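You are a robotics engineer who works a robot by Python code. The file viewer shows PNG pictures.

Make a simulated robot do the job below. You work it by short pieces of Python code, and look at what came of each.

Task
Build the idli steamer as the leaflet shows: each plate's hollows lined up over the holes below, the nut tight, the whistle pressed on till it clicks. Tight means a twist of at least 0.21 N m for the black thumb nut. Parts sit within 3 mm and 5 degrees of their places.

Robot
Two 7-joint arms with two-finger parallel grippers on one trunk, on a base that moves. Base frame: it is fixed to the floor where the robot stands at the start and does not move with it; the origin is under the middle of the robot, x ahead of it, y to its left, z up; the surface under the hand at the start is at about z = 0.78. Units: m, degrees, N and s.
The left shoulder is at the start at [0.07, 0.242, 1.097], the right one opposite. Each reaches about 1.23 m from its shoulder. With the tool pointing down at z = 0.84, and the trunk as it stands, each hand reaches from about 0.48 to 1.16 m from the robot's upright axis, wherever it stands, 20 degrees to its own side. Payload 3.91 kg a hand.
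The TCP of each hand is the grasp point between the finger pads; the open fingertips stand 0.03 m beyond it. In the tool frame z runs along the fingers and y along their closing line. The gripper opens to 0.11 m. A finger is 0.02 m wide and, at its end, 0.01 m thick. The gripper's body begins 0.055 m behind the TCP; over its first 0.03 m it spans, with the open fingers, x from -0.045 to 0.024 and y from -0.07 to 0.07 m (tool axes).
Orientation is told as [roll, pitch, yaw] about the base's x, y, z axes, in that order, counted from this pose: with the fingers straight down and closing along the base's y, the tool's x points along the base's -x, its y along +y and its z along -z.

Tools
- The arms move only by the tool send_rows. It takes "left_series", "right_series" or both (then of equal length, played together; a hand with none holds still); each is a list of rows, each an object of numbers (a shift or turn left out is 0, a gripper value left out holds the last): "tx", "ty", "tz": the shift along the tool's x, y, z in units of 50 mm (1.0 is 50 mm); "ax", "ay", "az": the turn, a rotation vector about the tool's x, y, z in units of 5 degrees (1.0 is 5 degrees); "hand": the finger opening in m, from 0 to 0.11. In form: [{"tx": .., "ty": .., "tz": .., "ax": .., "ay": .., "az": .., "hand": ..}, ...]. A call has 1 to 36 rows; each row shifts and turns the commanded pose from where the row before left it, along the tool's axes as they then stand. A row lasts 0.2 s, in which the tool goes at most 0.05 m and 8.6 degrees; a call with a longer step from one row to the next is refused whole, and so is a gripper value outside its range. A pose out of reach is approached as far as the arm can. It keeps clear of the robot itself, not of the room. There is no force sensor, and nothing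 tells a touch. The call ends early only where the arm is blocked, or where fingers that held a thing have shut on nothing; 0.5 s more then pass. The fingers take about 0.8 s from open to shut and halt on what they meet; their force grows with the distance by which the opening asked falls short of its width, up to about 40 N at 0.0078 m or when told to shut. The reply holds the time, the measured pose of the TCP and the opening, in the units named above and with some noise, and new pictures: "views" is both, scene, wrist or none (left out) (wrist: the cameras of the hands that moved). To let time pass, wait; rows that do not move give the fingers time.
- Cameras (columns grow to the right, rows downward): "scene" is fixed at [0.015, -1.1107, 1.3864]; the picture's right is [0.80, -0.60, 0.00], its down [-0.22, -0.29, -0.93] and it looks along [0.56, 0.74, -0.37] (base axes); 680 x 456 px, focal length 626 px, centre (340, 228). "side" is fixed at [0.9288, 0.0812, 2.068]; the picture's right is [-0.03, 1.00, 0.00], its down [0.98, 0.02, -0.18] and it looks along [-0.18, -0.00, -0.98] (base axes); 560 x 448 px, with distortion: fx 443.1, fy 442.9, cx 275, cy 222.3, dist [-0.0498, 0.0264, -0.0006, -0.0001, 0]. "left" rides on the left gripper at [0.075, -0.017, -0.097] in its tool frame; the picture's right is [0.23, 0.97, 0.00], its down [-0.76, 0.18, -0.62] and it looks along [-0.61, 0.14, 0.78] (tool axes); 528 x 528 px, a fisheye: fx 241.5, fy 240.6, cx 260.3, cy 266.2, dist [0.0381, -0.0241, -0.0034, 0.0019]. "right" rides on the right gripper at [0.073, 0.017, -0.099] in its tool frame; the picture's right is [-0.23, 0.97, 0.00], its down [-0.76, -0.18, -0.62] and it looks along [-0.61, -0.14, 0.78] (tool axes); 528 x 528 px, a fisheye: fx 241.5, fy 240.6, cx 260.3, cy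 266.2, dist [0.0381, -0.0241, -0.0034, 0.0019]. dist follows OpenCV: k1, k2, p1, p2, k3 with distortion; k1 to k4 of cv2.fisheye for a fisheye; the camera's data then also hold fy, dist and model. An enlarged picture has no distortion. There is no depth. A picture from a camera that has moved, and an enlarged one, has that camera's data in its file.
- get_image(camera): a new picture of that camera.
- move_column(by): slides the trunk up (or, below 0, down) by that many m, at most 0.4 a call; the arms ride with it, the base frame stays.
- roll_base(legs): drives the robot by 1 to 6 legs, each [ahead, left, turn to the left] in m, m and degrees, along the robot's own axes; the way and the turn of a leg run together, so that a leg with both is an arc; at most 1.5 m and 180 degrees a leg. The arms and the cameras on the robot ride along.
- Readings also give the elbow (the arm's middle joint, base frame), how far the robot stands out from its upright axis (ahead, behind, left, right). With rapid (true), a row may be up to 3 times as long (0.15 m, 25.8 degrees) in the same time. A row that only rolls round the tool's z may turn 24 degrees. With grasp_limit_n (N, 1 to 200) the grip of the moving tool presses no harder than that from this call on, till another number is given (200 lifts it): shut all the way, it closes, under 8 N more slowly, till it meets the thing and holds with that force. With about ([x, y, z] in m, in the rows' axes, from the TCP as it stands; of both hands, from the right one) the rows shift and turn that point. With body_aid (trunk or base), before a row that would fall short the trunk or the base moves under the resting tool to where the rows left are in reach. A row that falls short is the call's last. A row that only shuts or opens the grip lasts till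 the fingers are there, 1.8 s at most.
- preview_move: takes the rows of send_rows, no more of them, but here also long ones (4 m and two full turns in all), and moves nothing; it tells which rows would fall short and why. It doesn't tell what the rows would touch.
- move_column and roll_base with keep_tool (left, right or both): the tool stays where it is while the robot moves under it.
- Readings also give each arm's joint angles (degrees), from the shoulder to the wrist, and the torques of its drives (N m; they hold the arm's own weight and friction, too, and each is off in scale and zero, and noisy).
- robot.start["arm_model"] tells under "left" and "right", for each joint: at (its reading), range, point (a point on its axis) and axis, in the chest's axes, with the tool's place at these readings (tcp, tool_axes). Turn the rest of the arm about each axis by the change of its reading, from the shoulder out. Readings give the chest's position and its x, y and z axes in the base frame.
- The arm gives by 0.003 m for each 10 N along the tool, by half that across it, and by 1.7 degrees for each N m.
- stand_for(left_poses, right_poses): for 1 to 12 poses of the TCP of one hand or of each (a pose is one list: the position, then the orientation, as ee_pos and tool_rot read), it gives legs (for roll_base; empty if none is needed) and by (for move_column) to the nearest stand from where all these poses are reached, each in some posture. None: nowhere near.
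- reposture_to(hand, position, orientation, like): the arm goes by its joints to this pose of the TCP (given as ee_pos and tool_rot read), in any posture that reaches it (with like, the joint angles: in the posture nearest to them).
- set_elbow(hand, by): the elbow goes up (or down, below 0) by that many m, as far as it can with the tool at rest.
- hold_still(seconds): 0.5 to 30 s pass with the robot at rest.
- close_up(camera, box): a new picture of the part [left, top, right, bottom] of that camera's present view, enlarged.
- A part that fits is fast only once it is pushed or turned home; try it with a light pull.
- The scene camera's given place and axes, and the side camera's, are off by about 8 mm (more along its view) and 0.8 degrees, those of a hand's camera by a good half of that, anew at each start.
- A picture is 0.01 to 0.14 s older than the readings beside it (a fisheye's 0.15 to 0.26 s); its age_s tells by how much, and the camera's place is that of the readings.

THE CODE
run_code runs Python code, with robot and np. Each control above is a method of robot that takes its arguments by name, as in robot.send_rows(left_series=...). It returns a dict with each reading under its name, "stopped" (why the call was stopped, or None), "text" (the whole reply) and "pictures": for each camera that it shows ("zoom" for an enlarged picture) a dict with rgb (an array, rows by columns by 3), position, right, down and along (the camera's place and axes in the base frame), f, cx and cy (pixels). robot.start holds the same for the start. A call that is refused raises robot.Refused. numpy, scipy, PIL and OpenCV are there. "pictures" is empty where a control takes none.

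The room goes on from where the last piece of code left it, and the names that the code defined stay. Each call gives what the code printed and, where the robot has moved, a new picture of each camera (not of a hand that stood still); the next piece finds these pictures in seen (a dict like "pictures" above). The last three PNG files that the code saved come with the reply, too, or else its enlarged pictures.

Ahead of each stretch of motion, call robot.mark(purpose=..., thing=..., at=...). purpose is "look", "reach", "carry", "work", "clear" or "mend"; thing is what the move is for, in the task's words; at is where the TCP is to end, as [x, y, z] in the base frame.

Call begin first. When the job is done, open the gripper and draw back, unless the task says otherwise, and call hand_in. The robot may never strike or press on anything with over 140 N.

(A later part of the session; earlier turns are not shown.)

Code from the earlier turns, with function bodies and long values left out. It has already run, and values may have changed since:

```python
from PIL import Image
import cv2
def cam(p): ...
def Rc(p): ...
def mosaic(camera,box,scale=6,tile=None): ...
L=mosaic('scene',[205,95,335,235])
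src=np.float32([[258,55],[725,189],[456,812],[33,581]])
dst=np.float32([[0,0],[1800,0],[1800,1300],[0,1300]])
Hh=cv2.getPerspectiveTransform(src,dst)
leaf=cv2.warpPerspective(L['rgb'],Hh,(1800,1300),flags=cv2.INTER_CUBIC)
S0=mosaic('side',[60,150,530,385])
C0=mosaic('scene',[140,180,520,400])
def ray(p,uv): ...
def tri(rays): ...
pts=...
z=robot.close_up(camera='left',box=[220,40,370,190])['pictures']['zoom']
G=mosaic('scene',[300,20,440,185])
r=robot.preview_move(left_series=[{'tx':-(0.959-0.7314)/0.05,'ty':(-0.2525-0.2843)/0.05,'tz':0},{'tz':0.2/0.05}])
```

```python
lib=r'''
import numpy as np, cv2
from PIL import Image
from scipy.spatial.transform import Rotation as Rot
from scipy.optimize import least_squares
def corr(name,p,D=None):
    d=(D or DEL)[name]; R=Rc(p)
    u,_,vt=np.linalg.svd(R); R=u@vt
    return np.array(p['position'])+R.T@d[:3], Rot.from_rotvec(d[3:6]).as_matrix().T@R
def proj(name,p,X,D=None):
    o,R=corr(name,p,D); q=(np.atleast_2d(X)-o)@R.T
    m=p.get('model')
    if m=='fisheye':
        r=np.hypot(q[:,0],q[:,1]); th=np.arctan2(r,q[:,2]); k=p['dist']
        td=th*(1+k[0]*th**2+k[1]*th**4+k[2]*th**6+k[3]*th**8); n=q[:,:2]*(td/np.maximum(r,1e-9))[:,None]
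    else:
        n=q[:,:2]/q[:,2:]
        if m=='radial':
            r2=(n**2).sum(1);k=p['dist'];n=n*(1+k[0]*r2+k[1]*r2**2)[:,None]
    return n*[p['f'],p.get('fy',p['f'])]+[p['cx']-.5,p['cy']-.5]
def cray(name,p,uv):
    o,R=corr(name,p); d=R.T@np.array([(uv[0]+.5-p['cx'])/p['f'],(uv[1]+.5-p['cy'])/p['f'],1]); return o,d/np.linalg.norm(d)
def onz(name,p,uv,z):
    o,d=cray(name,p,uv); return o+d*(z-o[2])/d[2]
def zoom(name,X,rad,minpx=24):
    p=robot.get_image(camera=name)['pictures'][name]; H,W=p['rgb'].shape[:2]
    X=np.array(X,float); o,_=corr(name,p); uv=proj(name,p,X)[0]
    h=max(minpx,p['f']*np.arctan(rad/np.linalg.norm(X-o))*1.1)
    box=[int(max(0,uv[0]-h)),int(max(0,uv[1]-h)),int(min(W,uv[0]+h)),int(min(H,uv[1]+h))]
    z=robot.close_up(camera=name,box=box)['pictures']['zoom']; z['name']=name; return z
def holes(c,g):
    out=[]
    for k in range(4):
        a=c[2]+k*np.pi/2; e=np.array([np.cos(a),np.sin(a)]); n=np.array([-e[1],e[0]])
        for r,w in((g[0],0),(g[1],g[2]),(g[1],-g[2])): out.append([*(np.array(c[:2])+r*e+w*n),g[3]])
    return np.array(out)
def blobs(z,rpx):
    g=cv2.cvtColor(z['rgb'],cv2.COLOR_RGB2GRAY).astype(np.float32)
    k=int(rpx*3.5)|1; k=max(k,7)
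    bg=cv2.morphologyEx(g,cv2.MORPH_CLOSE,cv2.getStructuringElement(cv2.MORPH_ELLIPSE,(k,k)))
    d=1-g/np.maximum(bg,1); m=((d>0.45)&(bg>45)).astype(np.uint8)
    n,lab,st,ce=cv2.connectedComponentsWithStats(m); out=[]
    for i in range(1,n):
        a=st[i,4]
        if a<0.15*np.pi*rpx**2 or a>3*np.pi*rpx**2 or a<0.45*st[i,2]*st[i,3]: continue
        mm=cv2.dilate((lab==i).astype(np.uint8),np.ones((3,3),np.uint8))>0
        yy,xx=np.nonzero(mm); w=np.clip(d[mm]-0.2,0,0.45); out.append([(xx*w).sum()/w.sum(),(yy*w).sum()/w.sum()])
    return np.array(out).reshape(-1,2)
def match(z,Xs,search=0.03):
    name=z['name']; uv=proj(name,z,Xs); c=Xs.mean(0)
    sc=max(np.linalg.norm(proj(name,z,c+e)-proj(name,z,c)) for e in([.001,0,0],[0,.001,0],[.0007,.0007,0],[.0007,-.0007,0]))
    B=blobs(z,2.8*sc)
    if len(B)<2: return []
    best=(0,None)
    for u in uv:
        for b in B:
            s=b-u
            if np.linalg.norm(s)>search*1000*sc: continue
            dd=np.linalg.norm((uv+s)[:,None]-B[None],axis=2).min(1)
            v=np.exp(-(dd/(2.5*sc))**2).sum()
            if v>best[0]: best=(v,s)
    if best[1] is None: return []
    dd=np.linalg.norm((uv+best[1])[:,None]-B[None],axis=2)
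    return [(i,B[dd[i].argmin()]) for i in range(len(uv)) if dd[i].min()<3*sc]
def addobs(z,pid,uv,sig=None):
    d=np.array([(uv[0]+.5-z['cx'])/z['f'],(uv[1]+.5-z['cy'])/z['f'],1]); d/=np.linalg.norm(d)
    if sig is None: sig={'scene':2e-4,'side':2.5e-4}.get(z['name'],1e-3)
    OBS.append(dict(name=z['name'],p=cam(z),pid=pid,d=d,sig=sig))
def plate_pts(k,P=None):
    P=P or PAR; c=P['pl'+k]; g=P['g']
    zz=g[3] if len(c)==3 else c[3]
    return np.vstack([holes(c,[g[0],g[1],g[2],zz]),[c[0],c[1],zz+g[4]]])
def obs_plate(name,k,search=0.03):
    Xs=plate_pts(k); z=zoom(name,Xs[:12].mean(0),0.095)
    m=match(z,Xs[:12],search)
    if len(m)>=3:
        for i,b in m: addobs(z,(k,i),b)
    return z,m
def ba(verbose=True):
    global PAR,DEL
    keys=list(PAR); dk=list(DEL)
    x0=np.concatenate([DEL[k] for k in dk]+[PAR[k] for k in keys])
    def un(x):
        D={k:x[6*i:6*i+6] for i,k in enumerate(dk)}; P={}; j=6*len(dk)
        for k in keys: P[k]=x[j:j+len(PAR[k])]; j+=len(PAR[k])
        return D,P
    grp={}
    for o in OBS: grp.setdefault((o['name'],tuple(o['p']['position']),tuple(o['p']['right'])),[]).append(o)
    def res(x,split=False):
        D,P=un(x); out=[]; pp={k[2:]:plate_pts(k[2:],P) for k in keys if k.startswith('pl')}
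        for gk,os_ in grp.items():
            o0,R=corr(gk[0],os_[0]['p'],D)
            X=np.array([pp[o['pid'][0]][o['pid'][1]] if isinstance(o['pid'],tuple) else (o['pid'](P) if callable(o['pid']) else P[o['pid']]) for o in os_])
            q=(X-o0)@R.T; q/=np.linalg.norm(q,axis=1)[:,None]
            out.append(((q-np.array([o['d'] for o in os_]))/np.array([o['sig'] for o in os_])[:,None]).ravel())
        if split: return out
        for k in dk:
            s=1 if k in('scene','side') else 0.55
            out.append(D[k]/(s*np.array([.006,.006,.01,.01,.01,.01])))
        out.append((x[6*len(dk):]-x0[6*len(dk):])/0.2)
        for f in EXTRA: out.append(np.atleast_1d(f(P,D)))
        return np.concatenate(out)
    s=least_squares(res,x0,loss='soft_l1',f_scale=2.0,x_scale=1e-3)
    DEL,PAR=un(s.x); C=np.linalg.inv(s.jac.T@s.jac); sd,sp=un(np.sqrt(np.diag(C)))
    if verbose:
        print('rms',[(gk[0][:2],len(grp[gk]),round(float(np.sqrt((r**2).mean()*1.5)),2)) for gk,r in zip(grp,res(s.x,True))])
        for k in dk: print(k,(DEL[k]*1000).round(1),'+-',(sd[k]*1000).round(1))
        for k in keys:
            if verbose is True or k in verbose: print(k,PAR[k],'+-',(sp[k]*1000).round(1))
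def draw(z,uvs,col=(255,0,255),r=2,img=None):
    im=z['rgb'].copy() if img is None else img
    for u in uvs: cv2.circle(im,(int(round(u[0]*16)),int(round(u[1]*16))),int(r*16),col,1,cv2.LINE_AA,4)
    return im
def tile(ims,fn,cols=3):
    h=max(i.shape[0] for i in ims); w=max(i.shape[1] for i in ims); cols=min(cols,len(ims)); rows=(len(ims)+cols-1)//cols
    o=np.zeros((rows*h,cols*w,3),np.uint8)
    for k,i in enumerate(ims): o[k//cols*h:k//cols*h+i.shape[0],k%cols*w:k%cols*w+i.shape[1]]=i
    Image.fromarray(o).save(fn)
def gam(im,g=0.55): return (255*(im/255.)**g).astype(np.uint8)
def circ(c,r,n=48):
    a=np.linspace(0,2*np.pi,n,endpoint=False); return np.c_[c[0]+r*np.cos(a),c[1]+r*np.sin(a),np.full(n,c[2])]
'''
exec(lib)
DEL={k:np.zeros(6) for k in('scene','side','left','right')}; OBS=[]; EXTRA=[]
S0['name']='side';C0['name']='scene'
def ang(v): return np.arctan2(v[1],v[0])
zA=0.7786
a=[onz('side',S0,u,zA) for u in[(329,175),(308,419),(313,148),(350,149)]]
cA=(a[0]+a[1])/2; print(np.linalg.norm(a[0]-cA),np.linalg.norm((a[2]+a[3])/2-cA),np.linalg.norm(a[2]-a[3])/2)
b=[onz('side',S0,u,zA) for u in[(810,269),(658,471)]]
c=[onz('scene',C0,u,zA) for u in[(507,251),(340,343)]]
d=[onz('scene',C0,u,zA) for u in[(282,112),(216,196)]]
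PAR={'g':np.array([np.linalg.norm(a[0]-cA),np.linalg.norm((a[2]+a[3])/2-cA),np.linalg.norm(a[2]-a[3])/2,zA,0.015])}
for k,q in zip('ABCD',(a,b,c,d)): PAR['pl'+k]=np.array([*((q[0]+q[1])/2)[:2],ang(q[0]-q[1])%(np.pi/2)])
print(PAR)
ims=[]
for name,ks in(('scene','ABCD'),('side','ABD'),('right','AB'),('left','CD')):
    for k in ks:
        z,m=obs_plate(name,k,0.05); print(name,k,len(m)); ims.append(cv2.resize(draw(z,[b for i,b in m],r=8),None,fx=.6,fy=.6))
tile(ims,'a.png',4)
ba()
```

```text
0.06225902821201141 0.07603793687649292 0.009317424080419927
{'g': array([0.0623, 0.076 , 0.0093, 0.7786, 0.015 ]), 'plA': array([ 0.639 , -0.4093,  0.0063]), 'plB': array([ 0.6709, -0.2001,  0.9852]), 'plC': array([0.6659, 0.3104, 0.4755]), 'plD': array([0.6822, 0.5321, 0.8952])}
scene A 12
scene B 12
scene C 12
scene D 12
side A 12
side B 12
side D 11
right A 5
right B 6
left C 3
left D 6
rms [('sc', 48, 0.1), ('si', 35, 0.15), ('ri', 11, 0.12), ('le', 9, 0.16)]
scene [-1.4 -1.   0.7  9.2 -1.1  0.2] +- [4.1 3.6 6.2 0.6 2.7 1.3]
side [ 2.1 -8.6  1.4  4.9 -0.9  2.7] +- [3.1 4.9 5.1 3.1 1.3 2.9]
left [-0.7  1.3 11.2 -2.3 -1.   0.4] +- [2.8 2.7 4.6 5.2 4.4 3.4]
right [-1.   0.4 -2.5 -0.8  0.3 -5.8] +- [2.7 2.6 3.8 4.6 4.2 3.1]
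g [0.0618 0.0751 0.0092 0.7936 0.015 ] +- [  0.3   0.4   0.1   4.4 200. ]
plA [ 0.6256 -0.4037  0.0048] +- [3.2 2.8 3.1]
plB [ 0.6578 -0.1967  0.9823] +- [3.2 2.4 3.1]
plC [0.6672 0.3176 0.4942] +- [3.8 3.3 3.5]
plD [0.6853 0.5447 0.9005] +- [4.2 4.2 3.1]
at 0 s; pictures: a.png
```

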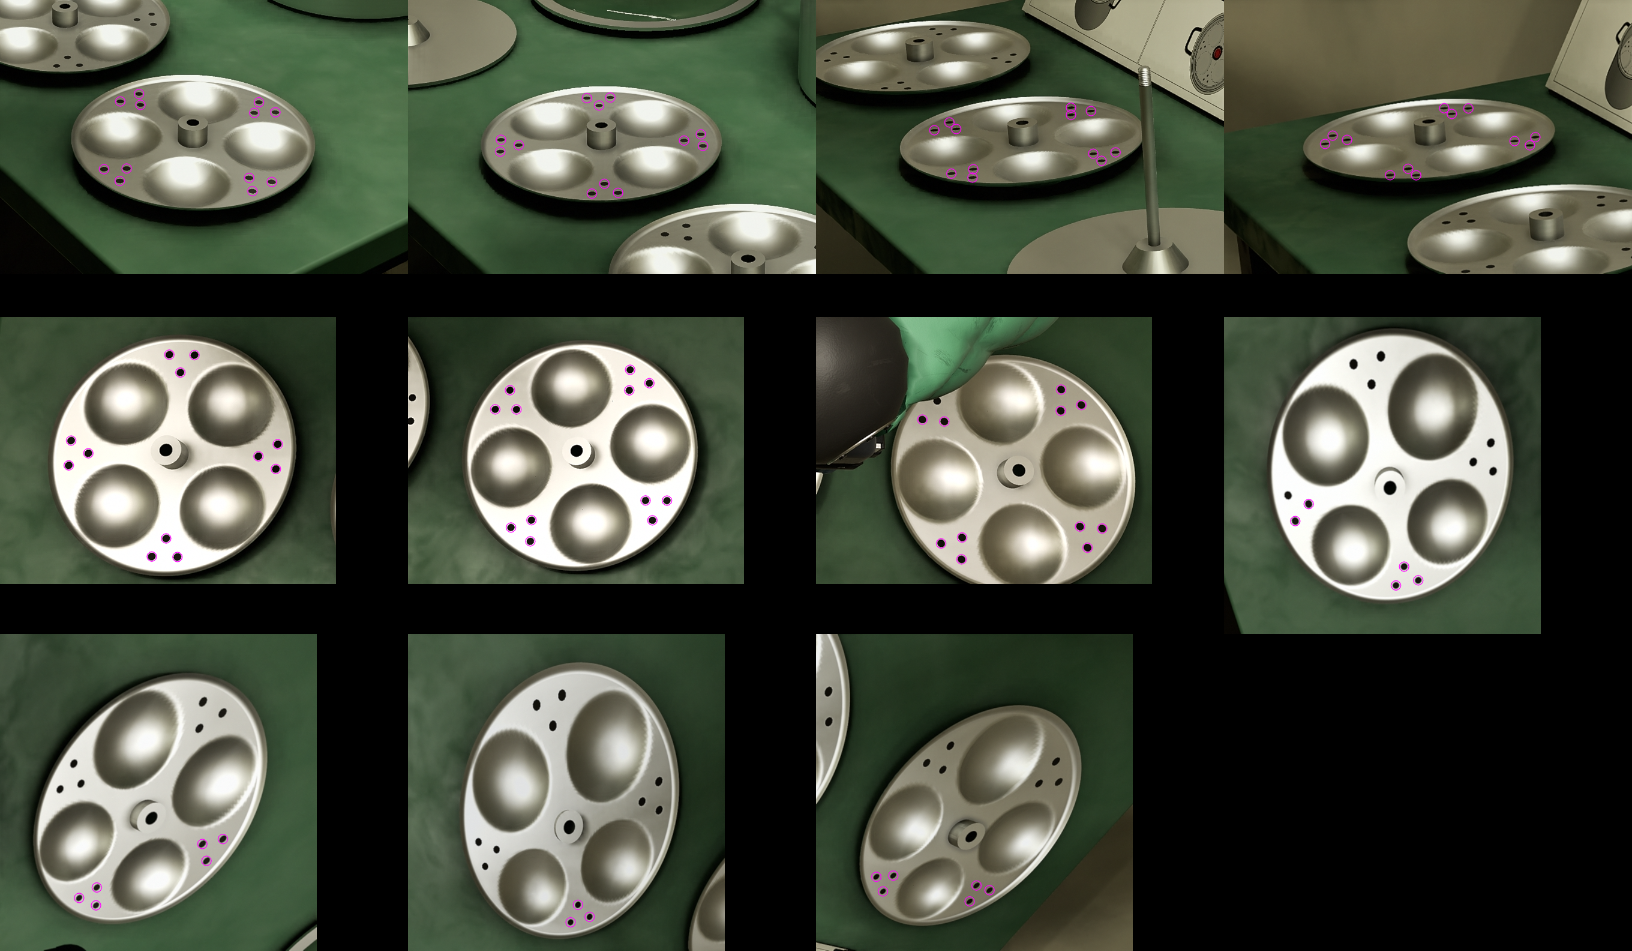

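```python
lib2=r'''
def addobs(z,pid,uv,sig=None):
    d=np.array([(uv[0]+.5-z['cx'])/z['f'],(uv[1]+.5-z['cy'])/z['f'],1]); d/=np.linalg.norm(d)
    if sig is None: sig={'scene':0.7e-4,'side':1e-4}.get(z['name'],5e-4)
    OBS.append(dict(name=z['name'],p=cam(z),pid=pid,d=d,sig=sig))
def pxscale(z,c):
    n=z['name']; return max(np.linalg.norm(proj(n,z,c+e)-proj(n,z,c)) for e in np.array([[.001,0,0],[0,.001,0],[.0007,.0007,0],[.0007,-.0007,0]]))
def match2(z,Xs,search):
    m=match(z,Xs[:12],search)
    if len(m)<3: return []
    uv=proj(z['name'],z,Xs); sc=pxscale(z,Xs[:12].mean(0)); B=blobs(z,2.8*sc)
    for it in range(3):
        I=[i for i,b in m]; r=np.array([b for i,b in m])-uv[I]; u0=uv[I].mean(0)
        A=np.c_[(uv[I]-u0)/(100*sc),np.ones(len(I))]; co=np.linalg.solve(A.T@A+np.diag([.01,.01,0]),A.T@r)
        pr=uv+np.c_[(uv-u0)/(100*sc),np.ones(len(uv))]@co
        dd=np.linalg.norm(pr[:,None]-B[None],axis=2); m=[(i,B[dd[i].argmin()]) for i in range(12) if dd[i].min()<(3,2,0.6)[it]*sc]
        if len(m)<3: return []
    B=blobs(z,4.5*sc)
    if len(B):
        dd=np.linalg.norm(B-pr[12],axis=1)
        if dd.min()<2.5*sc: m.append((12,B[dd.argmin()]))
    return m
def obs_plate(name,k,search=0.01,hub=True):
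    Xs=plate_pts(k); z=zoom(name,Xs[:12].mean(0),0.09)
    m=match2(z,Xs,search)
    for i,b in m:
        if i<12 or hub: addobs(z,(k,i),b)
    return z,m
'''
exec(lib2)
OBS=[]
for name,ks in(('scene','ABCD'),('side','ABD'),('right','AB'),('left','CD')):
    for k in ks:
        z,m=obs_plate(name,k); print(name,k,len(m),end='; ')
ba()
Q={}
for k,(a,b) in pts.items():
    Q[k],e=tri([cray('side',S0,a),cray('scene',C0,b)]);print(k,Q[k],round(e[0]*1000,2))
Z={k:zoom('scene',Q[k]-[0,0,.01],0.025,minpx=16) for k in('rodtop','lidpin','whistle','nut','hubA','conetop')}
tile([gam(z['rgb'],.7) for z in Z.values()],'a.png')
for k,z in Z.items(): print(k,z['rgb'].shape,pxscale(z,Q[k]))
```

```text
scene A 13; scene B 13; scene C 13; scene D 13; side A 13; side B 13; side D 12; right A 13; right B 13; left C 13; left D 13; rms [('sc', 52, 0.25), ('si', 38, 0.31), ('ri', 26, 0.16), ('le', 26, 0.09)]
scene [-0.7 -0.2 -2.4  9.2 -0.8  0.1] +- [4.  3.5 5.8 0.2 2.8 1.1]
side [  1.4 -11.7  -1.7   1.3   0.3   2.5] +- [2.6 4.2 4.8 1.4 0.7 2.9]
left [-1.8  1.9 15.7 -0.1  6.   3.4] +- [2.8 2.5 4.5 2.  2.1 2.4]
right [ 0.3 -0.5 -3.3 -5.2 -2.3 -8.6] +- [2.6 2.3 3.9 2.6 2.4 2.5]
g [0.062  0.0754 0.0093 0.7919 0.0148] +- [0.3 0.4 0.  4.5 0.1]
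plA [ 0.6268 -0.4044  0.0044] +- [3.1 2.6 3. ]
plB [ 0.6591 -0.1966  0.9822] +- [3.2 2.2 3. ]
plC [0.6686 0.3195 0.4946] +- [3.8 3.2 3. ]
plD [0.6865 0.5471 0.901 ] +- [4.2 4.1 3. ]
hubA [ 0.6269 -0.4042  0.8065] 0.02
hubB [ 0.6592 -0.1964  0.8064] 0.16
rodtop [0.6454 0.0788 0.9224] 0.07
conetop [0.6456 0.079  0.7981] 0.14
lidpin [0.8807 0.043  0.8409] 0.02
whistle [ 0.851  -0.4676  0.8057] 0.0
nut [1.0511 0.1858 0.8089] 0.63
holeA [ 0.565  -0.4045  0.7917] 0.08
potrim [ 0.9493 -0.2522  0.9555] 0.79
disc [0.646  0.0792 0.7818] 0.13
rodtop (456, 680, 3) 6.094198931514677
lidpin (456, 680, 3) 5.672178396258521
whistle (456, 680, 3) 7.799985115761639
nut (456, 680, 3) 5.0006357857459065
hubA (456, 680, 3) 8.180670110088926
conetop (456, 680, 3) 5.912635148018603
at 0 s; pictures: none, as the robot has not moved
```

View /workdir/runs/start0/a.png

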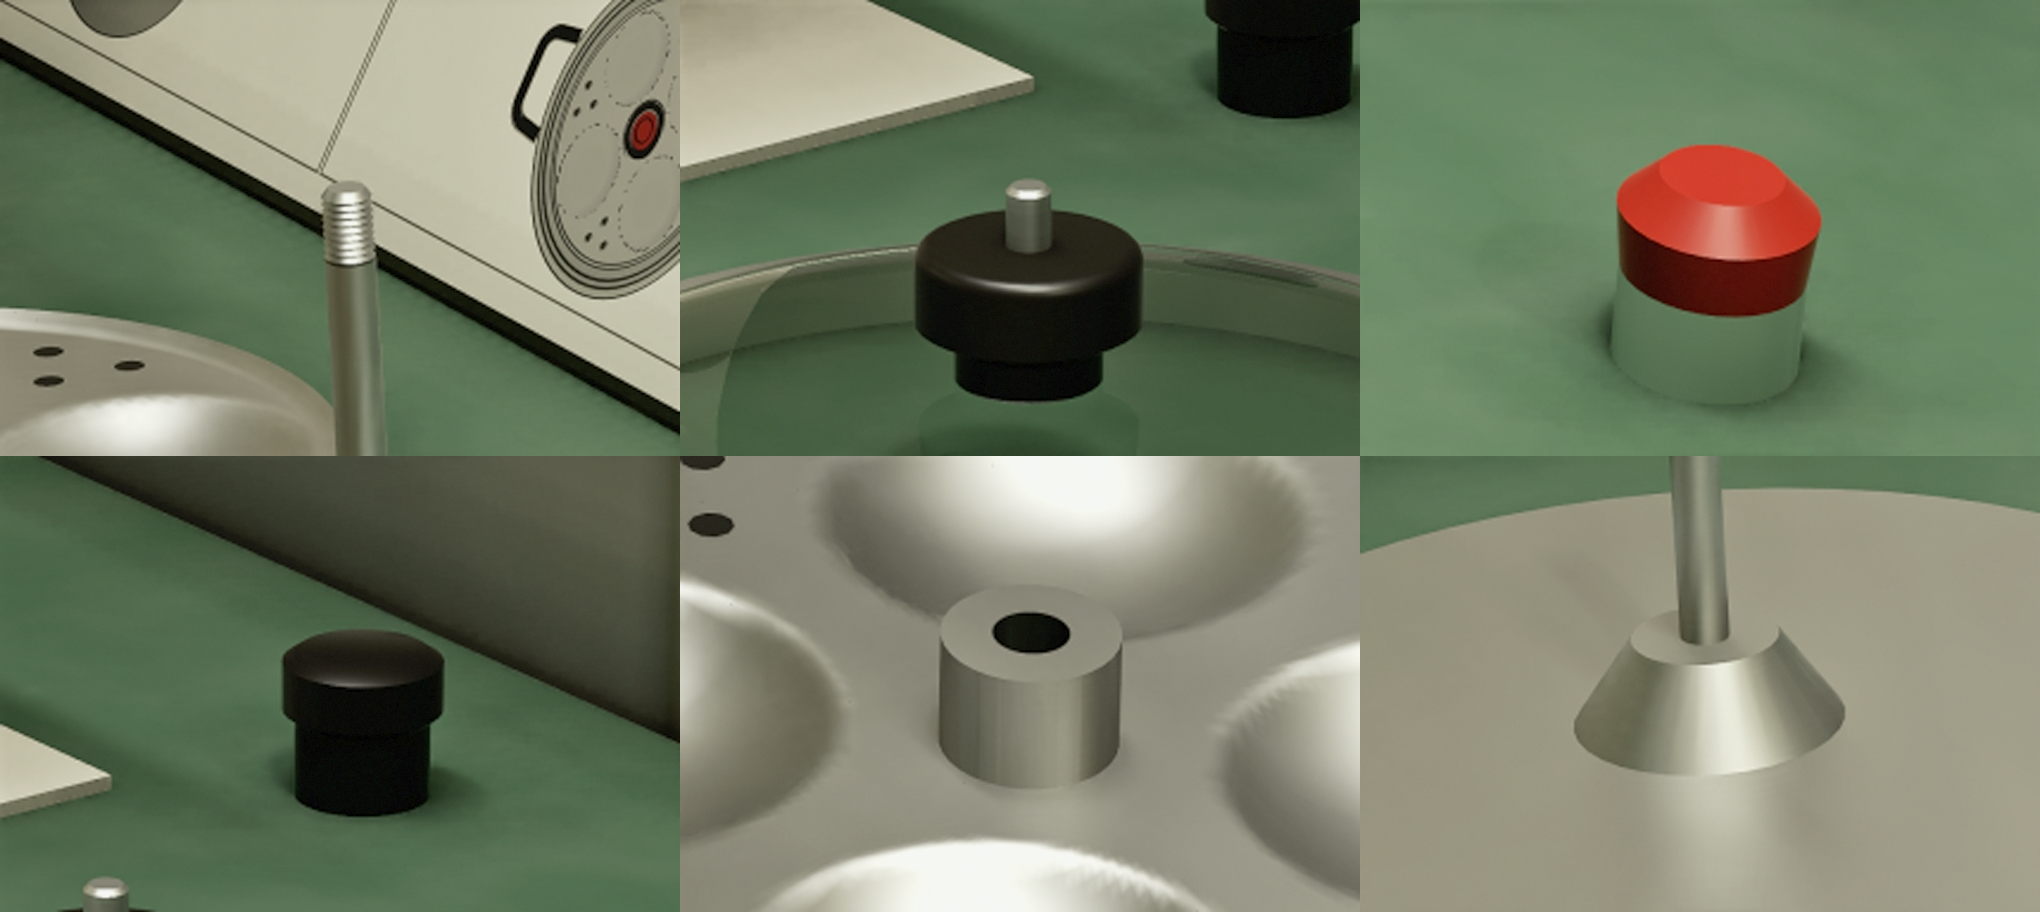

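```python
lib3=r'''
from scipy.ndimage import map_coordinates, gaussian_filter1d
def edge_pts(z,c,r,w,sign=0,n=72,thr=12,arc=None,chan=None,R3=None):
    g=z['rgb'].astype(np.float32); g=g.mean(2) if chan is None else g@np.array(chan,np.float32)
    H,W=g.shape; out=[]
    A=np.linspace(0,2*np.pi,n,endpoint=False) if arc is None else np.radians(np.linspace(*arc,n))
    for a in A:
        e=np.array([np.cos(a),np.sin(a),0])
        if R3 is not None: e=R3@e
        u0,u1=proj(z['name'],z,[c+(r-w)*e,c+(r+w)*e]); Lp=np.linalg.norm(u1-u0)
        if min(u0.min(),u1.min())<3 or max(u0[0],u1[0])>W-4 or max(u0[1],u1[1])>H-4: continue
        N=max(12,int(Lp*4)); t=np.linspace(0,1,N); U=u0+t[:,None]*(u1-u0)
        v=map_coordinates(g,[U[:,1],U[:,0]],order=1); d=gaussian_filter1d(v,3,order=1)*4*3
        d=np.abs(d) if sign==0 else d*sign; i=d.argmax()
        if d[i]<thr or i<2 or i>N-3: continue
        s=0.5*(d[i-1]-d[i+1])/(d[i-1]-2*d[i]+d[i+1]); out.append(u0+(i+s)/(N-1)*(u1-u0))
    return np.array(out).reshape(-1,2)
def fit_circle(views,c,r,fixz=False,fixr=False):
    O=[];Dd=[]
    for z,U in views:
        for u in U: o,d=cray(z['name'],z,u); O.append(o);Dd.append(d)
    O=np.array(O);Dd=np.array(Dd)
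    def res(x):
        X=O+Dd*((x[2]-O[:,2])/Dd[:,2])[:,None]
        return np.r_[(np.hypot(X[:,0]-x[0],X[:,1]-x[1])-x[3])/1e-4,(x[2]-c[2])*(1e7 if fixz else 10),(x[3]-r)*(1e7 if fixr else 10)]
    s=least_squares(res,[*c,r],loss='soft_l1',x_scale=1e-3); s=least_squares(res,s.x,loss='cauchy',f_scale=1.5,x_scale=1e-3)
    e=np.abs(s.fun[:-2]); return s.x[:3],s.x[3],(int((e<3).sum()),len(e),round(float(np.median(e))/10,3))
def meas_circle(zs,c,r,w,sign=0,fixz=False,fixr=False,**kw):
    c=np.array(c,float)
    for ww in (w,w*0.5):
        V=[(z,edge_pts(z,c,r,ww,sign,**kw)) for z in zs]; c,r,q=fit_circle(V,c,r,fixz,fixr)
    return c,r,q,V
'''
exec(lib3)
ims=[]
for k,c,r,w,sg in(('pot out',Q['potrim'],0.115,0.005,-1),('pot in',Q['potrim'],0.108,0.004,1),('disc',Q['disc'],0.098,0.005,-1),('lid out',[.8807,.043,.793],0.112,0.005,-1),('lid in',[.8807,.043,.793],0.10,0.005,1)):
    zs=[zoom(n,c,r) for n in('scene','side')]
    c,r,q,V=meas_circle(zs,c,r,w,sg,chan=[1,0,0]); print(k,c,round(r,4),q); Q[k]=c
    ims+=[cv2.resize(draw(z,U),None,fx=.6,fy=.6,interpolation=cv2.INTER_AREA) for z,U in V]
print('handles',[onz('side',S0,u,0.925) for u in[(166,920),(160,1020),(828,920),(825,1020),(748,887),(743,1050)]])
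fi=[]
for n,box in(('right',[120,180,420,330]),('left',[100,160,420,320])):
    z=robot.close_up(camera=n,box=box)['pictures']['zoom'];z['name']=n;Z['f'+n]=z;fi.append(cv2.resize(gam(z['rgb'],.45),None,fx=1.6,fy=1.6))
tile(fi,'b.png')
```

```text
pot out [ 0.9473 -0.2536  0.9586] 0.1089 (135, 144, 0.103)
pot in [ 0.9473 -0.2535  0.9585] 0.1027 (124, 126, 0.083)
disc [0.6454 0.0786 0.7837] 0.097 (142, 143, 0.042)
lid out [0.8806 0.0428 0.7897] 0.1089 (134, 135, 0.054)
lid in [0.8805 0.0428 0.7907] 0.0977 (116, 139, 0.08)
handles [array([ 0.9298, -0.3944,  0.925 ]), array([ 0.9712, -0.3929,  0.925 ]), array([ 0.9234, -0.1136,  0.925 ]), array([ 0.9648, -0.1126,  0.925 ]), array([ 0.9104, -0.1483,  0.925 ]), array([ 0.978 , -0.1464,  0.925 ])]
at 0 s; pictures: b.png
```

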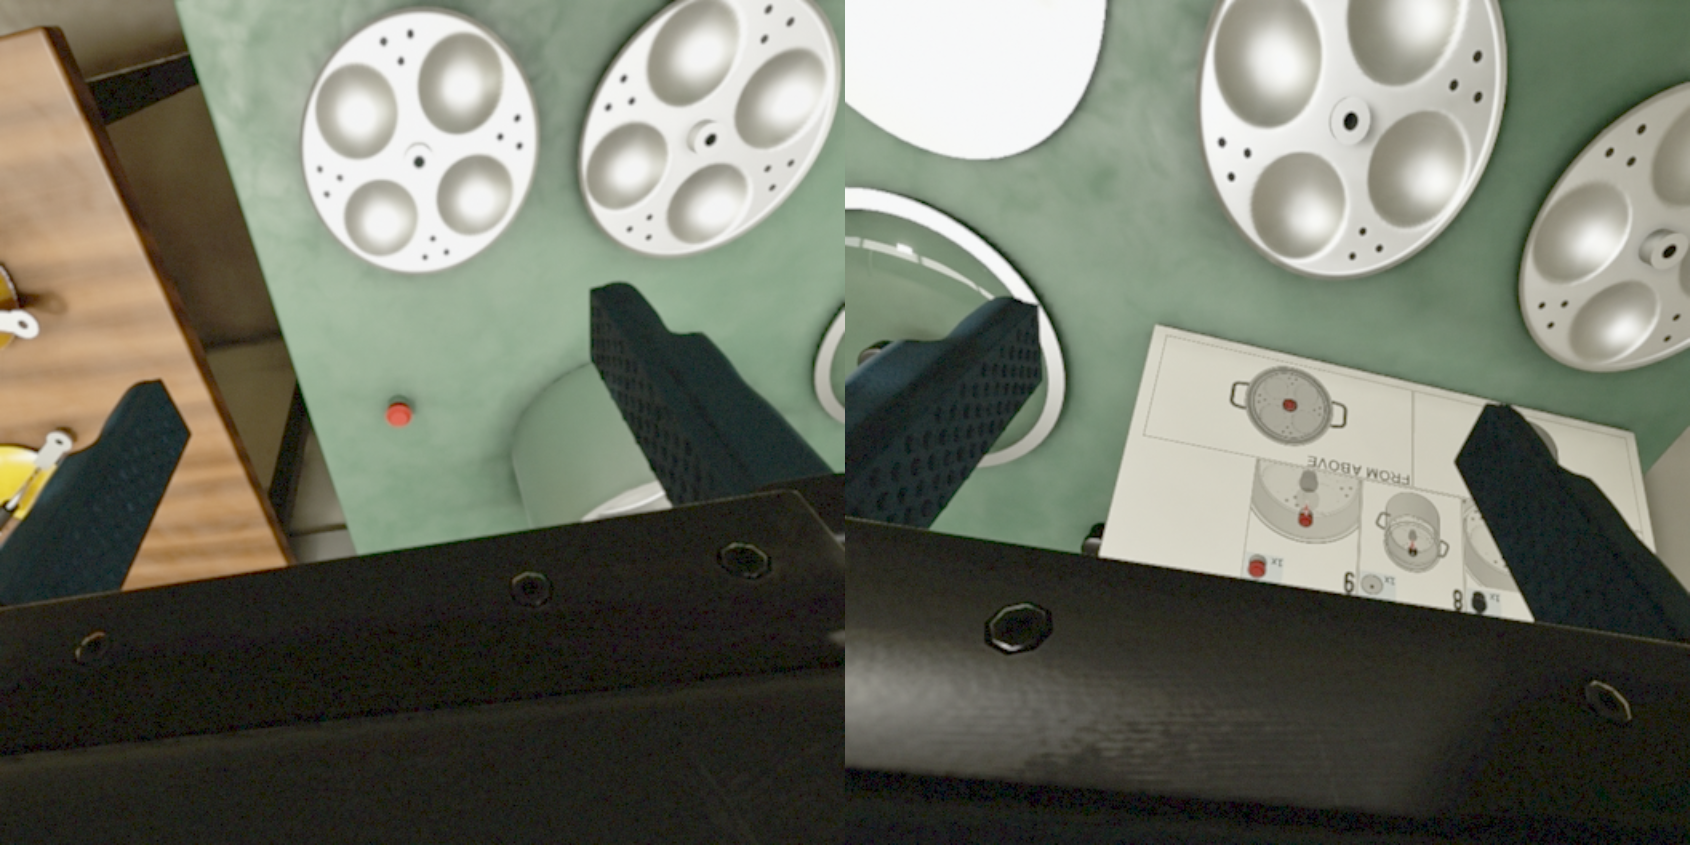

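```python
lib4=r'''
R0=np.diag([-1.,1,-1])
def Rt(rpy): return Rot.from_euler('xyz',rpy,degrees=True).as_matrix()@R0
def rpy(R): return Rot.from_matrix(R@R0).as_euler('xyz',degrees=True)
def orth(R):
    u,_,vt=np.linalg.svd(R); return u@vt
def toolpose(h,p=None):
    if p is None: p=robot.get_image(camera=h)['pictures'][h]
    R=orth(Rc(p)).T@NOM[h][1]; return np.array(p['position'])-R@NOM[h][0],R
'''
exec(lib4)
NOM={}
for h in('left','right'):
    p=robot.start['pictures'][h];R=Rt(robot.start[h+'_tool_rot'])
    print(h,R.T@(p['position']-np.array(robot.start[h+'_ee_pos'])),Rc(p)@R, robot.start[h+'_tool_rot'])
def nomR(s):
    az=np.radians(13.15); el=np.arccos(0.7826)
    al=np.array([-np.sin(el)*np.cos(az),s*np.sin(el)*np.sin(az),np.cos(el)]); ri=np.array([s*np.sin(az),np.cos(az),0]); return np.array([ri,np.cross(al,ri),al])
NOM={'left':(np.array([.075,-.017,-.097]),nomR(1)),'right':(np.array([.073,.017,-.099]),nomR(-1))}
T0={h:toolpose(h) for h in NOM}
for h in NOM: print(h,T0[h][0],rpy(T0[h][1]))
PAR['tip']=np.array([0.01,0.055,0.03])
EXTRA=[lambda P,D:(P['tip']-[.01,.055,.03])/[.001,.0003,.0005]]
def tipf(T,sx,sy): return lambda P:T[0]+T[1]@(P['tip']*[sx,sy,1])
for h,off,cs in(('right',0,[(161,380,1,-1),(190,433,-1,-1),(590,290,1,1),(591,358,-1,1)]),('left',845,[(1037,305,1,-1),(1041,375,-1,-1),(1486,405,1,1),(1455,461,-1,1)])):
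    for u,v,sx,sy in cs: addobs(Z['f'+h],tipf(T0[h],sx,sy),((u-off)/1.6-.5,v/1.6-.5),4e-3)
G['name']='scene';L['name']='scene'
for u,v,sx,sy in[(301,833,1,1),(358,822,-1,1),(594,930,1,-1)]: addobs(G,tipf(T0['right'],sx,sy),(u,v),1e-3)
addobs(L,tipf(T0['left'],-1,1),(112,198),8e-4)
ba()
for o in OBS[-12:]:
    o0,R=corr(o['name'],o['p']);q=R@(o['pid'](PAR)-o0);print(o['name'],((q/np.linalg.norm(q)-o['d'])*np.linalg.norm(q)*1000).round(2))
```

```text
left [ 0.0759 -0.0169 -0.0974] [[ 0.2266  0.974   0.0015]
 [-0.7611  0.1779 -0.6237]
 [-0.6078  0.1402  0.7816]] [0.1, 0.1, 0.0]
right [ 0.0729  0.0173 -0.0987] [[-0.2277  0.9737  0.0016]
 [-0.7622 -0.1771 -0.6226]
 [-0.606  -0.143   0.7826]] [0.1, 0.0, 0.0]
left [0.7307 0.2842 1.0813] [ 0.04   -0.0057 -0.0556]
right [ 0.6065 -0.4217  1.1695] [ 0.0081  0.0144 -0.0093]
rms [('sc', 56, 0.27), ('si', 38, 0.31), ('ri', 30, 0.32), ('le', 30, 0.25)]
scene [-3.3 -2.7  5.   9.2  2.6  1.4] +- [1.3 0.7 1.5 0.2 1.  0.5]
side [ 2.9 -6.6 -0.6  1.2  0.9  6.1] +- [0.8 1.8 1.2 1.3 0.5 1. ]
left [-1.1  7.4 19.8  0.9  3.7  6.1] +- [0.4 0.5 0.7 1.8 1.3 1.1]
right [ 4.3  0.4 -1.5 -7.9 -2.7 -4.5] +- [0.5 0.6 0.9 1.7 1.7 1. ]
g [0.0618 0.0752 0.0092 0.7929 0.0148] +- [0.1 0.1 0.  0.8 0.1]
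plA [ 0.6306 -0.4005  0.0008] +- [0.6 0.5 1.1]
plB [ 0.6636 -0.1933  0.9786] +- [0.5 0.4 1.1]
plC [0.675  0.3215 0.4909] +- [0.6 0.5 1.2]
plD [0.6937 0.5485 0.8974] +- [0.8 0.7 1.1]
tip [0.0091 0.0554 0.03  ] +- [0.2 0.3 0.5]
right [ 0.35 -0.15  0.12]
right [ 0.52 -0.08  0.18]
right [-0.32 -0.    0.11]
right [-0.47 -0.53  0.08]
left [-0.04  0.16  0.04]
left [-0.15  0.87  0.14]
left [ 0.11 -0.32 -0.1 ]
left [-0.01 -0.09 -0.  ]
scene [ 0.31 -0.08 -0.01]
scene [-0.24 -0.04  0.  ]
scene [-0.18 -0.28 -0.01]
scene [-0.61 -1.57 -0.36]
at 0 s; pictures: none, as the robot has not moved
```

```python
W1=mosaic('side',[0,0,560,448],scale=2.5);W1['name']='side'
W2=mosaic('scene',[0,0,680,456],scale=2);W2['name']='scene'
Image.fromarray(gam(W1['rgb'],.7)).save('a.png');Image.fromarray(gam(W2['rgb'],.7)).save('b.png')
```

```text
at 0 s; pictures: a.png, b.png
```

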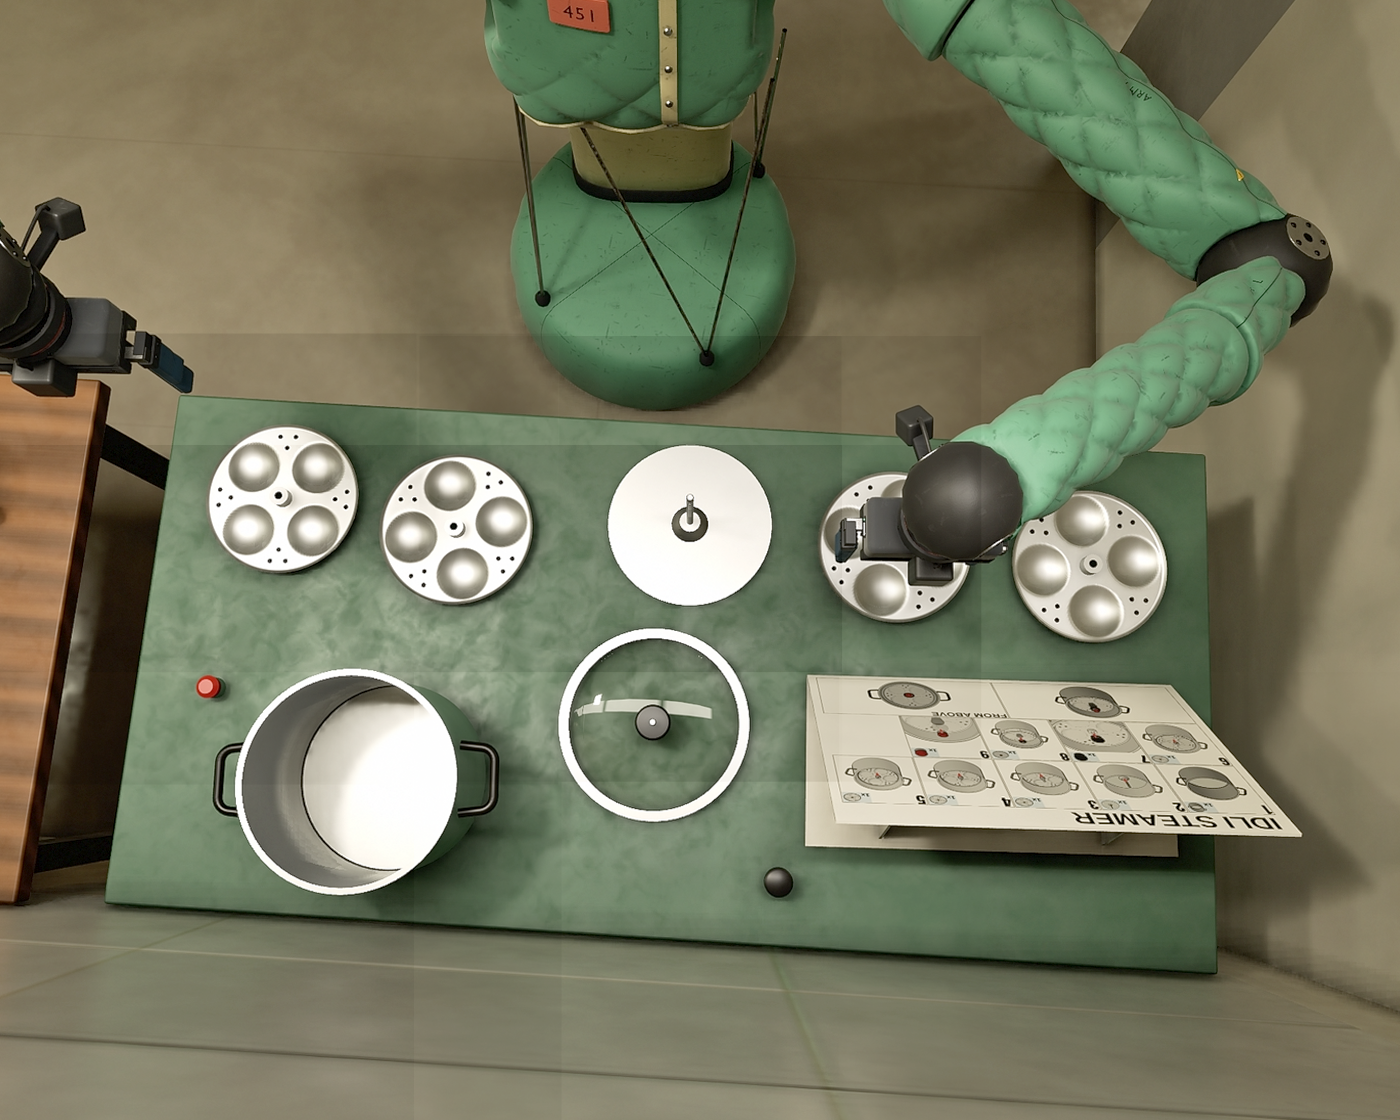

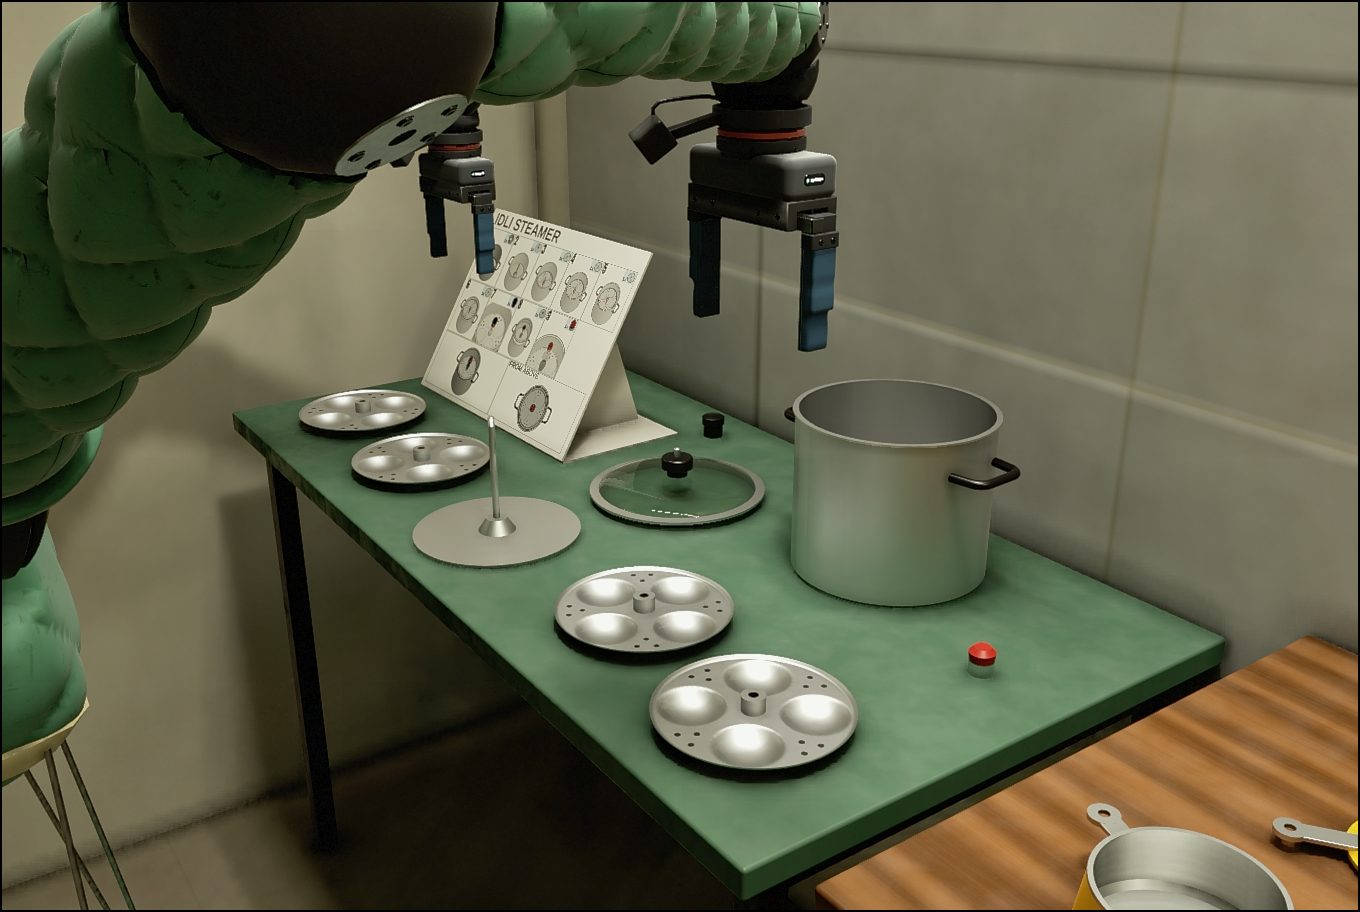

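```python
print('leftwall',onz('side',W1,(1095,350),0),onz('side',W1,(1095,220),0),onz('side',W1,(1050,172),0),onz('scene',W2,(200,822),0))
print('backwall',onz('side',W1,(60,905),0),onz('side',W1,(1230,952),0))
print('leaf',tri([cray('side',W1,(836,822)),cray('scene',W2,(652,252))]),tri([cray('side',W1,(808,676)),cray('scene',W2,(563,458))]),tri([cray('side',W1,(806,846)),cray('scene',W2,(677,432))]),onz('side',W1,(1302,835),1.05))
print('table',[onz('side',W1,u,0.78) for u in[(180,396),(1205,455),(1217,972),(106,902)]])
AM=robot.start['arm_model']
def fk(h,q):
    m=AM[h];R=np.eye(3);t=np.zeros(3);P=[]
    for i in range(7):
        p=np.array(m['point'][i]);a=np.array(m['axis'][i]);a=a/np.linalg.norm(a);P.append(R@p+t)
        Ri=Rot.from_rotvec(a*np.radians(q[i]-m['at'][i])).as_matrix();t=R@(p-Ri@p)+t;R=R@Ri
    return R@np.array(m['tcp'])+t,R@orth(np.array(m['tool_axes']).T),np.array(P)
def ik(h,p,R,q0,chest,Rch=None):
    if Rch is None: Rch=orth(np.array(robot.start['chest axes']).T)
    pl=Rch.T@(np.array(p)-chest);Rl=Rch.T@R;q=np.array(q0,float);rg=np.array(AM[h]['range'])
    def res(x):
        a,b,_=fk(h,x);return np.r_[(a-pl)*1000,Rot.from_matrix(b@Rl.T).as_rotvec()*300,(x-q0)*0.02]
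    s=least_squares(res,np.clip(q,rg[:,0]+.01,rg[:,1]-.01),bounds=(rg[:,0],rg[:,1]))
    return s.x,np.linalg.norm(s.fun[:6]),Rch@fk(h,s.x)[2][3]+chest
def simpath(h,wps,chest,q,p,yaw):
    q=np.array(q,float);p=np.array(p)
    for nm,pp,yy in wps:
        for s in np.linspace(0,1,7)[1:]:
            q,e,el=ik(h,p+s*(np.array(pp)-p),Rt([0,0,yaw+s*(yy-yaw)]),q,chest)
        p=np.array(pp);yaw=yy;print(h,nm,q.round(0),round(e,1),el.round(2))
ch=np.array(robot.start['chest position'])
for off in([0,0,0],[.1,0,0.1]):
    print(off)
    simpath('left',[('stand',[.65,.08,.92],0),('up',[.7,0,1.13],0),('pot',[.95,-.25,1.13],0),('in',[.95,-.25,.92],0),('up',[.95,-.25,1.03],0),('C',[.675,.32,.825],0),('D',[.694,.548,.825],0)],ch+off,AM['left']['at'],T0['left'][0]+off,0)
    simpath('right',[('B',[.66,-.19,.825],0),('A',[.63,-.4,.825],0),('pot',[.95,-.25,1.03],0),('in',[.95,-.25,.87],0),('up',[.95,-.25,1.03],0),('nut',[1.056,.186,.82],45)],ch+off,AM['right']['at'],T0['right'][0]+off,0)
```

```text
leftwall [0.1211 0.8702 0.    ] [-0.154  0.883  0.   ] [-0.257   0.7968  0.    ] [0.4472 0.85   0.    ]
backwall [ 1.2061 -1.0373  0.    ] [1.2466 1.0581 0.    ]
leaf (array([0.9776, 0.2194, 1.0442]), [0.00023165823700483593, 0.0002316582370045602]) (array([0.829 , 0.221 , 0.7878]), [0.0008892997330809065, 0.0008892997330809191]) (array([1.0188, 0.2198, 0.7828]), [0.0001377548820520643, 0.0001377548820520323]) [0.9808 0.6351 1.05  ]
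table [array([ 0.5031, -0.5405,  0.78  ]), array([0.5535, 0.7   , 0.78  ]), array([1.1458, 0.6752, 0.78  ]), array([ 1.095 , -0.5636,  0.78  ])]
[0, 0, 0]
left stand [  72.   37.  -67.  118.  -98.  107. -103.] 0.0 [0.51 0.54 0.97]
left up [  89.   24.  -64.  102.  -85.  115. -101.] 0.0 [0.58 0.44 1.11]
left pot [ 101.  -18.  -74.   24.  -98.  105. -138.] 0.0 [0.56 0.05 1.2 ]
left in [  87.  -12.  -78.   38. -102.   95. -132.] 0.0 [0.59 0.1  1.07]
left up [  93.  -13.  -75.   34. -100.  100. -133.] 0.0 [0.59 0.08 1.14]
left C [  70.   61.  -75.  116. -100.   92. -127.] 0.0 [0.35 0.7  1.  ]
left D [  69.   75.  -73.  104.  -96.   87. -151.] 0.0 [0.24 0.76 1.04]
right B [ -55.  147.   35.  118.  -75.   48. -115.] 0.0 [ 0.47 -0.52  1.34]
right A [ -45.  126.   21.  120.  -80.   53. -133.] 0.0 [ 0.33 -0.67  1.31]
right pot [ -66.  147.   62.   74.  -67.   81. -146.] 12.4 [ 0.51 -0.51  1.27]
right in [ -66.  147.   47.   81.  -64.   62. -145.] 45.8 [ 0.51 -0.51  1.26]
right up [ -66.  147.   62.   74.  -67.   81. -146.] 12.4 [ 0.51 -0.51  1.27]
right nut [ -66.  147.   57.   98.  -75.   41. -167.] 374.6 [ 0.51 -0.51  1.27]
[0.1, 0, 0.1]
left stand [  63.   40.  -72.  129. -106.  103.  -96.] 0.0 [0.57 0.56 1.01]
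left up [ 79.  27. -63. 119. -88. 114. -90.] 0.0 [0.66 0.46 1.12]
left pot [  88.   -4.  -71.   62. -101.  106. -116.] 0.0 [0.71 0.17 1.19]
left in [  77.   -3.  -78.   63. -108.   95. -117.] 0.0 [0.7  0.18 1.08]
left up [  83.   -3.  -75.   64. -104.  101. -116.] 0.0 [0.7  0.18 1.14]
left C [  59.   67.  -77.  126. -109.   85. -121.] 0.0 [0.39 0.72 1.07]
left D [  58.   82.  -75.  114. -101.   76. -148.] 0.0 [0.27 0.77 1.15]
right B [-62. 147.  31. 128. -96.  43. -95.] 0.0 [ 0.6  -0.52  1.39]
right A [ -48.  126.   11.  129.  -97.   42. -119.] 0.0 [ 0.44 -0.67  1.39]
right pot [ -57.  147.   42.   91.  -61.   64. -140.] 0.0 [ 0.58 -0.52  1.42]
right in [ -66.  147.   38.   93.  -67.   51. -137.] 23.9 [ 0.61 -0.52  1.36]
right up [ -59.  146.   45.   91.  -63.   65. -139.] 0.0 [ 0.58 -0.53  1.41]
right nut [ -66.  147.   52.  105.  -78.   37. -161.] 361.4 [ 0.61 -0.51  1.37]
at 0 s; pictures: none, as the robot has not moved
```

```python
lib5=r'''
def rows_from(p,R,poses,hands=None):
    rows=[];p=np.array(p,float)
    for i,(p2,R2) in enumerate(poses):
        t=R.T@(np.array(p2)-p)/0.05;a=np.degrees(Rot.from_matrix(R.T@R2).as_rotvec())/5
        r=dict(tx=float(t[0]),ty=float(t[1]),tz=float(t[2]),ax=float(a[0]),ay=float(a[1]),az=float(a[2]))
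        if hands is not None and hands[i] is not None: r['hand']=float(hands[i])
        rows.append(r);p=np.array(p2,float);R=R2
    return rows
def prev(h,wps):
    p,R=toolpose(h);rows=rows_from(p,R,[(w[:3],Rt([0,0,w[3]])) for w in wps])
    return robot.preview_move(**{h+'_series':rows})['text']
'''
exec(lib5)
print(prev('right',[[.65,.08,1.0,0],[.65,.08,.92,0],[.95,-.25,1.13,0],[.95,-.25,.87,0],[.95,-.25,1.05,0],[1.056,.186,.9,45],[1.056,.186,.82,45]]))
print(prev('right',[[.66,-.19,.825,0],[.8,-.2,1.05,0],[.95,-.25,1.05,0],[.95,-.25,.87,0]]))
print(robot.stand_for(left_poses=[[0.95,-0.25,0.87,0,0,0],[0.95,-0.25,1.05,0,0,0],[.694,.548,.82,0,0,0]],right_poses=[[1.056,.186,.82,0,0,45],[.66,-.19,.825,0,0,0],[.95,-.25,1.13,0,0,0]]))
for off in([.12,-.07,0.0],[.14,-.07,0.1]):
    print(off)
    q0,e,el=ik('right',[.65,.0,1.05],Rt([0,0,0]),[75,45,-65,110,-90,100,-50],ch+off);print(q0,e,el)
    for q00 in([75,45,65,110,90,100,-50],[75,45,-65,110,-90,100,-50],[75,45,-65,110,90,-100,50]):
        print(ik('right',[.65,.0,1.05],Rt([0,0,0]),q00,ch+off))
    simpath('right',[('stand',[.65,.08,.92],0),('pot',[.95,-.25,1.13],0),('B',[.66,-.19,.825],0),('A',[.63,-.4,.825],0),('pot',[.95,-.25,1.03],0),('in',[.95,-.25,.87],0),('up',[.95,-.25,1.03],0),('nut',[1.056,.186,.82],45)],ch+off,q0,[.65,.0,1.05],0)
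    simpath('left',[('C',[.675,.32,.825],0),('pot',[.95,-.25,1.03],0),('D',[.694,.548,.825],0)],ch+off,AM['left']['at'],T0['left'][0]+off,0)
```

```text
right hand would fall short: row 1, 2, 3, 4, 5, 6, 7 (row 1: joint 1, 2 at its end (1 is at the shoulder); short by 0.115 m and 0.0 degrees; no clear posture reaches the last pose from here; it does with the base 0.2 m ahead and 0.0 to the left; with body_aid the robot looks for a place from which the rows are in reach)
right hand would fall short: row 3, 4 (row 3: joint 1, 2 at its end (1 is at the shoulder); short by 0.02 m and 0.0 degrees; another posture of the arm reaches the last pose; with body_aid the robot looks for a place from which the rows are in reach)
{'stopped': None, 'text': 'legs: [[0.3, 0.075, 0.0]]\nby: 0.2', 'legs': [[0.3, 0.075, 0.0]], 'by': 0.2, 'pictures': {}}
[0.12, -0.07, 0.0]
[ 85.1232  20.1031 -67.7805 121.5016 -82.9915 109.8673 -78.265 ] 0.0025211358278426762 [ 0.7091 -0.4657  1.0661]
(array([ 80.4965,  18.1068, -63.1567, 121.5009, -85.2471, 115.    , -77.6935]), np.float64(0.01699970823771709), array([ 0.71  , -0.4487,  1.0262]))
(array([ 85.1232,  20.1031, -67.7805, 121.5016, -82.9915, 109.8673, -78.265 ]), np.float64(0.0025211358278426762), array([ 0.7091, -0.4657,  1.0661]))
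(array([  88.19  ,   21.1998,  -70.8582,  121.5072,   98.4323, -106.6074,  101.2542]), np.float64(0.005693867394606631), array([ 0.7072, -0.4749,  1.0921]))
right stand [ 78.  13. -78. 117. -96. 104. -78.] 0.0 [ 0.71 -0.4   1.  ]
right pot [  91.   35.  -67.   89.  -90.  114. -126.] 0.0 [ 0.65 -0.6   1.12]
right B [  67.   46.  -76.  132. -103.   98.  -97.] 0.0 [ 0.56 -0.68  0.95]
right A [  64.   74.  -73.  137. -101.   90. -118.] 0.0 [ 0.36 -0.82  1.03]
right pot [  85.   38.  -70.   93.  -93.  107. -126.] 0.0 [ 0.64 -0.61  1.07]
right in [  76.   39.  -74.   94. -100.   98. -127.] 0.0 [ 0.62 -0.62  1.  ]
right up [  85.   38.  -70.   93.  -93.  107. -126.] 0.0 [ 0.64 -0.61  1.07]
right nut [  86.  -10.  -95.   42.  -90.   84. -172.] 6.8 [ 0.72 -0.19  1.06]
left C [  58.   76.  -65.  129. -100.   90. -128.] 0.0 [0.34 0.69 1.02]
left pot [  86.    4.  -70.   73.  -99.  108. -113.] 0.0 [0.73 0.18 1.07]
left D [  60.   90.  -69.  113.  -94.   82. -156.] 0.0 [0.23 0.71 1.09]
[0.14, -0.07, 0.1]
[ 79.1814  21.6453 -74.2914 125.8001 -91.476  105.2846 -77.4239] 0.0022721898977794857 [ 0.7187 -0.4783  1.1093]
(array([ 71.8249,  19.2424, -67.321 , 125.7989, -94.9855, 113.1033, -77.892 ]), np.float64(0.018894814892492336), array([ 0.7104, -0.458 ,  1.0471]))
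(array([ 79.1814,  21.6453, -74.2914, 125.8001, -91.476 , 105.2846, -77.4239]), np.float64(0.0022721898977794857), array([ 0.7187, -0.4783,  1.1093]))
(array([  78.4913,   21.4736,  -73.6494,  125.8029,   88.1995, -106.0038,  102.5391]), np.float64(0.005952054868937358), array([ 0.7182, -0.4769,  1.1035]))
right stand [  72.   14.  -84.  119. -104.   99.  -78.] 0.0 [ 0.72 -0.41  1.04]
right pot [  86.   39.  -71.   96.  -92.  107. -124.] 0.0 [ 0.65 -0.63  1.18]
right B [  62.   47.  -83.  131. -113.   92.  -97.] 0.0 [ 0.56 -0.68  1.01]
right A [  60.   74.  -83.  135. -111.   81. -117.] 0.0 [ 0.37 -0.82  1.11]
right pot [  81.   40.  -75.   97.  -96.  100. -124.] 0.0 [ 0.64 -0.64  1.14]
right in [  72.   40.  -80.   95. -104.   90. -126.] 0.0 [ 0.63 -0.63  1.07]
right up [  81.   40.  -75.   97.  -96.  100. -124.] 0.0 [ 0.64 -0.64  1.14]
right nut [  81.  -10.  -99.   42.  -90.   78. -172.] 1.7 [ 0.73 -0.18  1.11]
left C [  51.   76.  -70.  128. -109.   81. -128.] 0.0 [0.35 0.69 1.1 ]
left pot [  79.    6.  -72.   79. -105.  104. -111.] 0.0 [0.74 0.19 1.1 ]
left D [  53.   89.  -73.  113.  -99.   71. -155.] 0.0 [0.25 0.71 1.18]
at 0 s; pictures: scene, side
```

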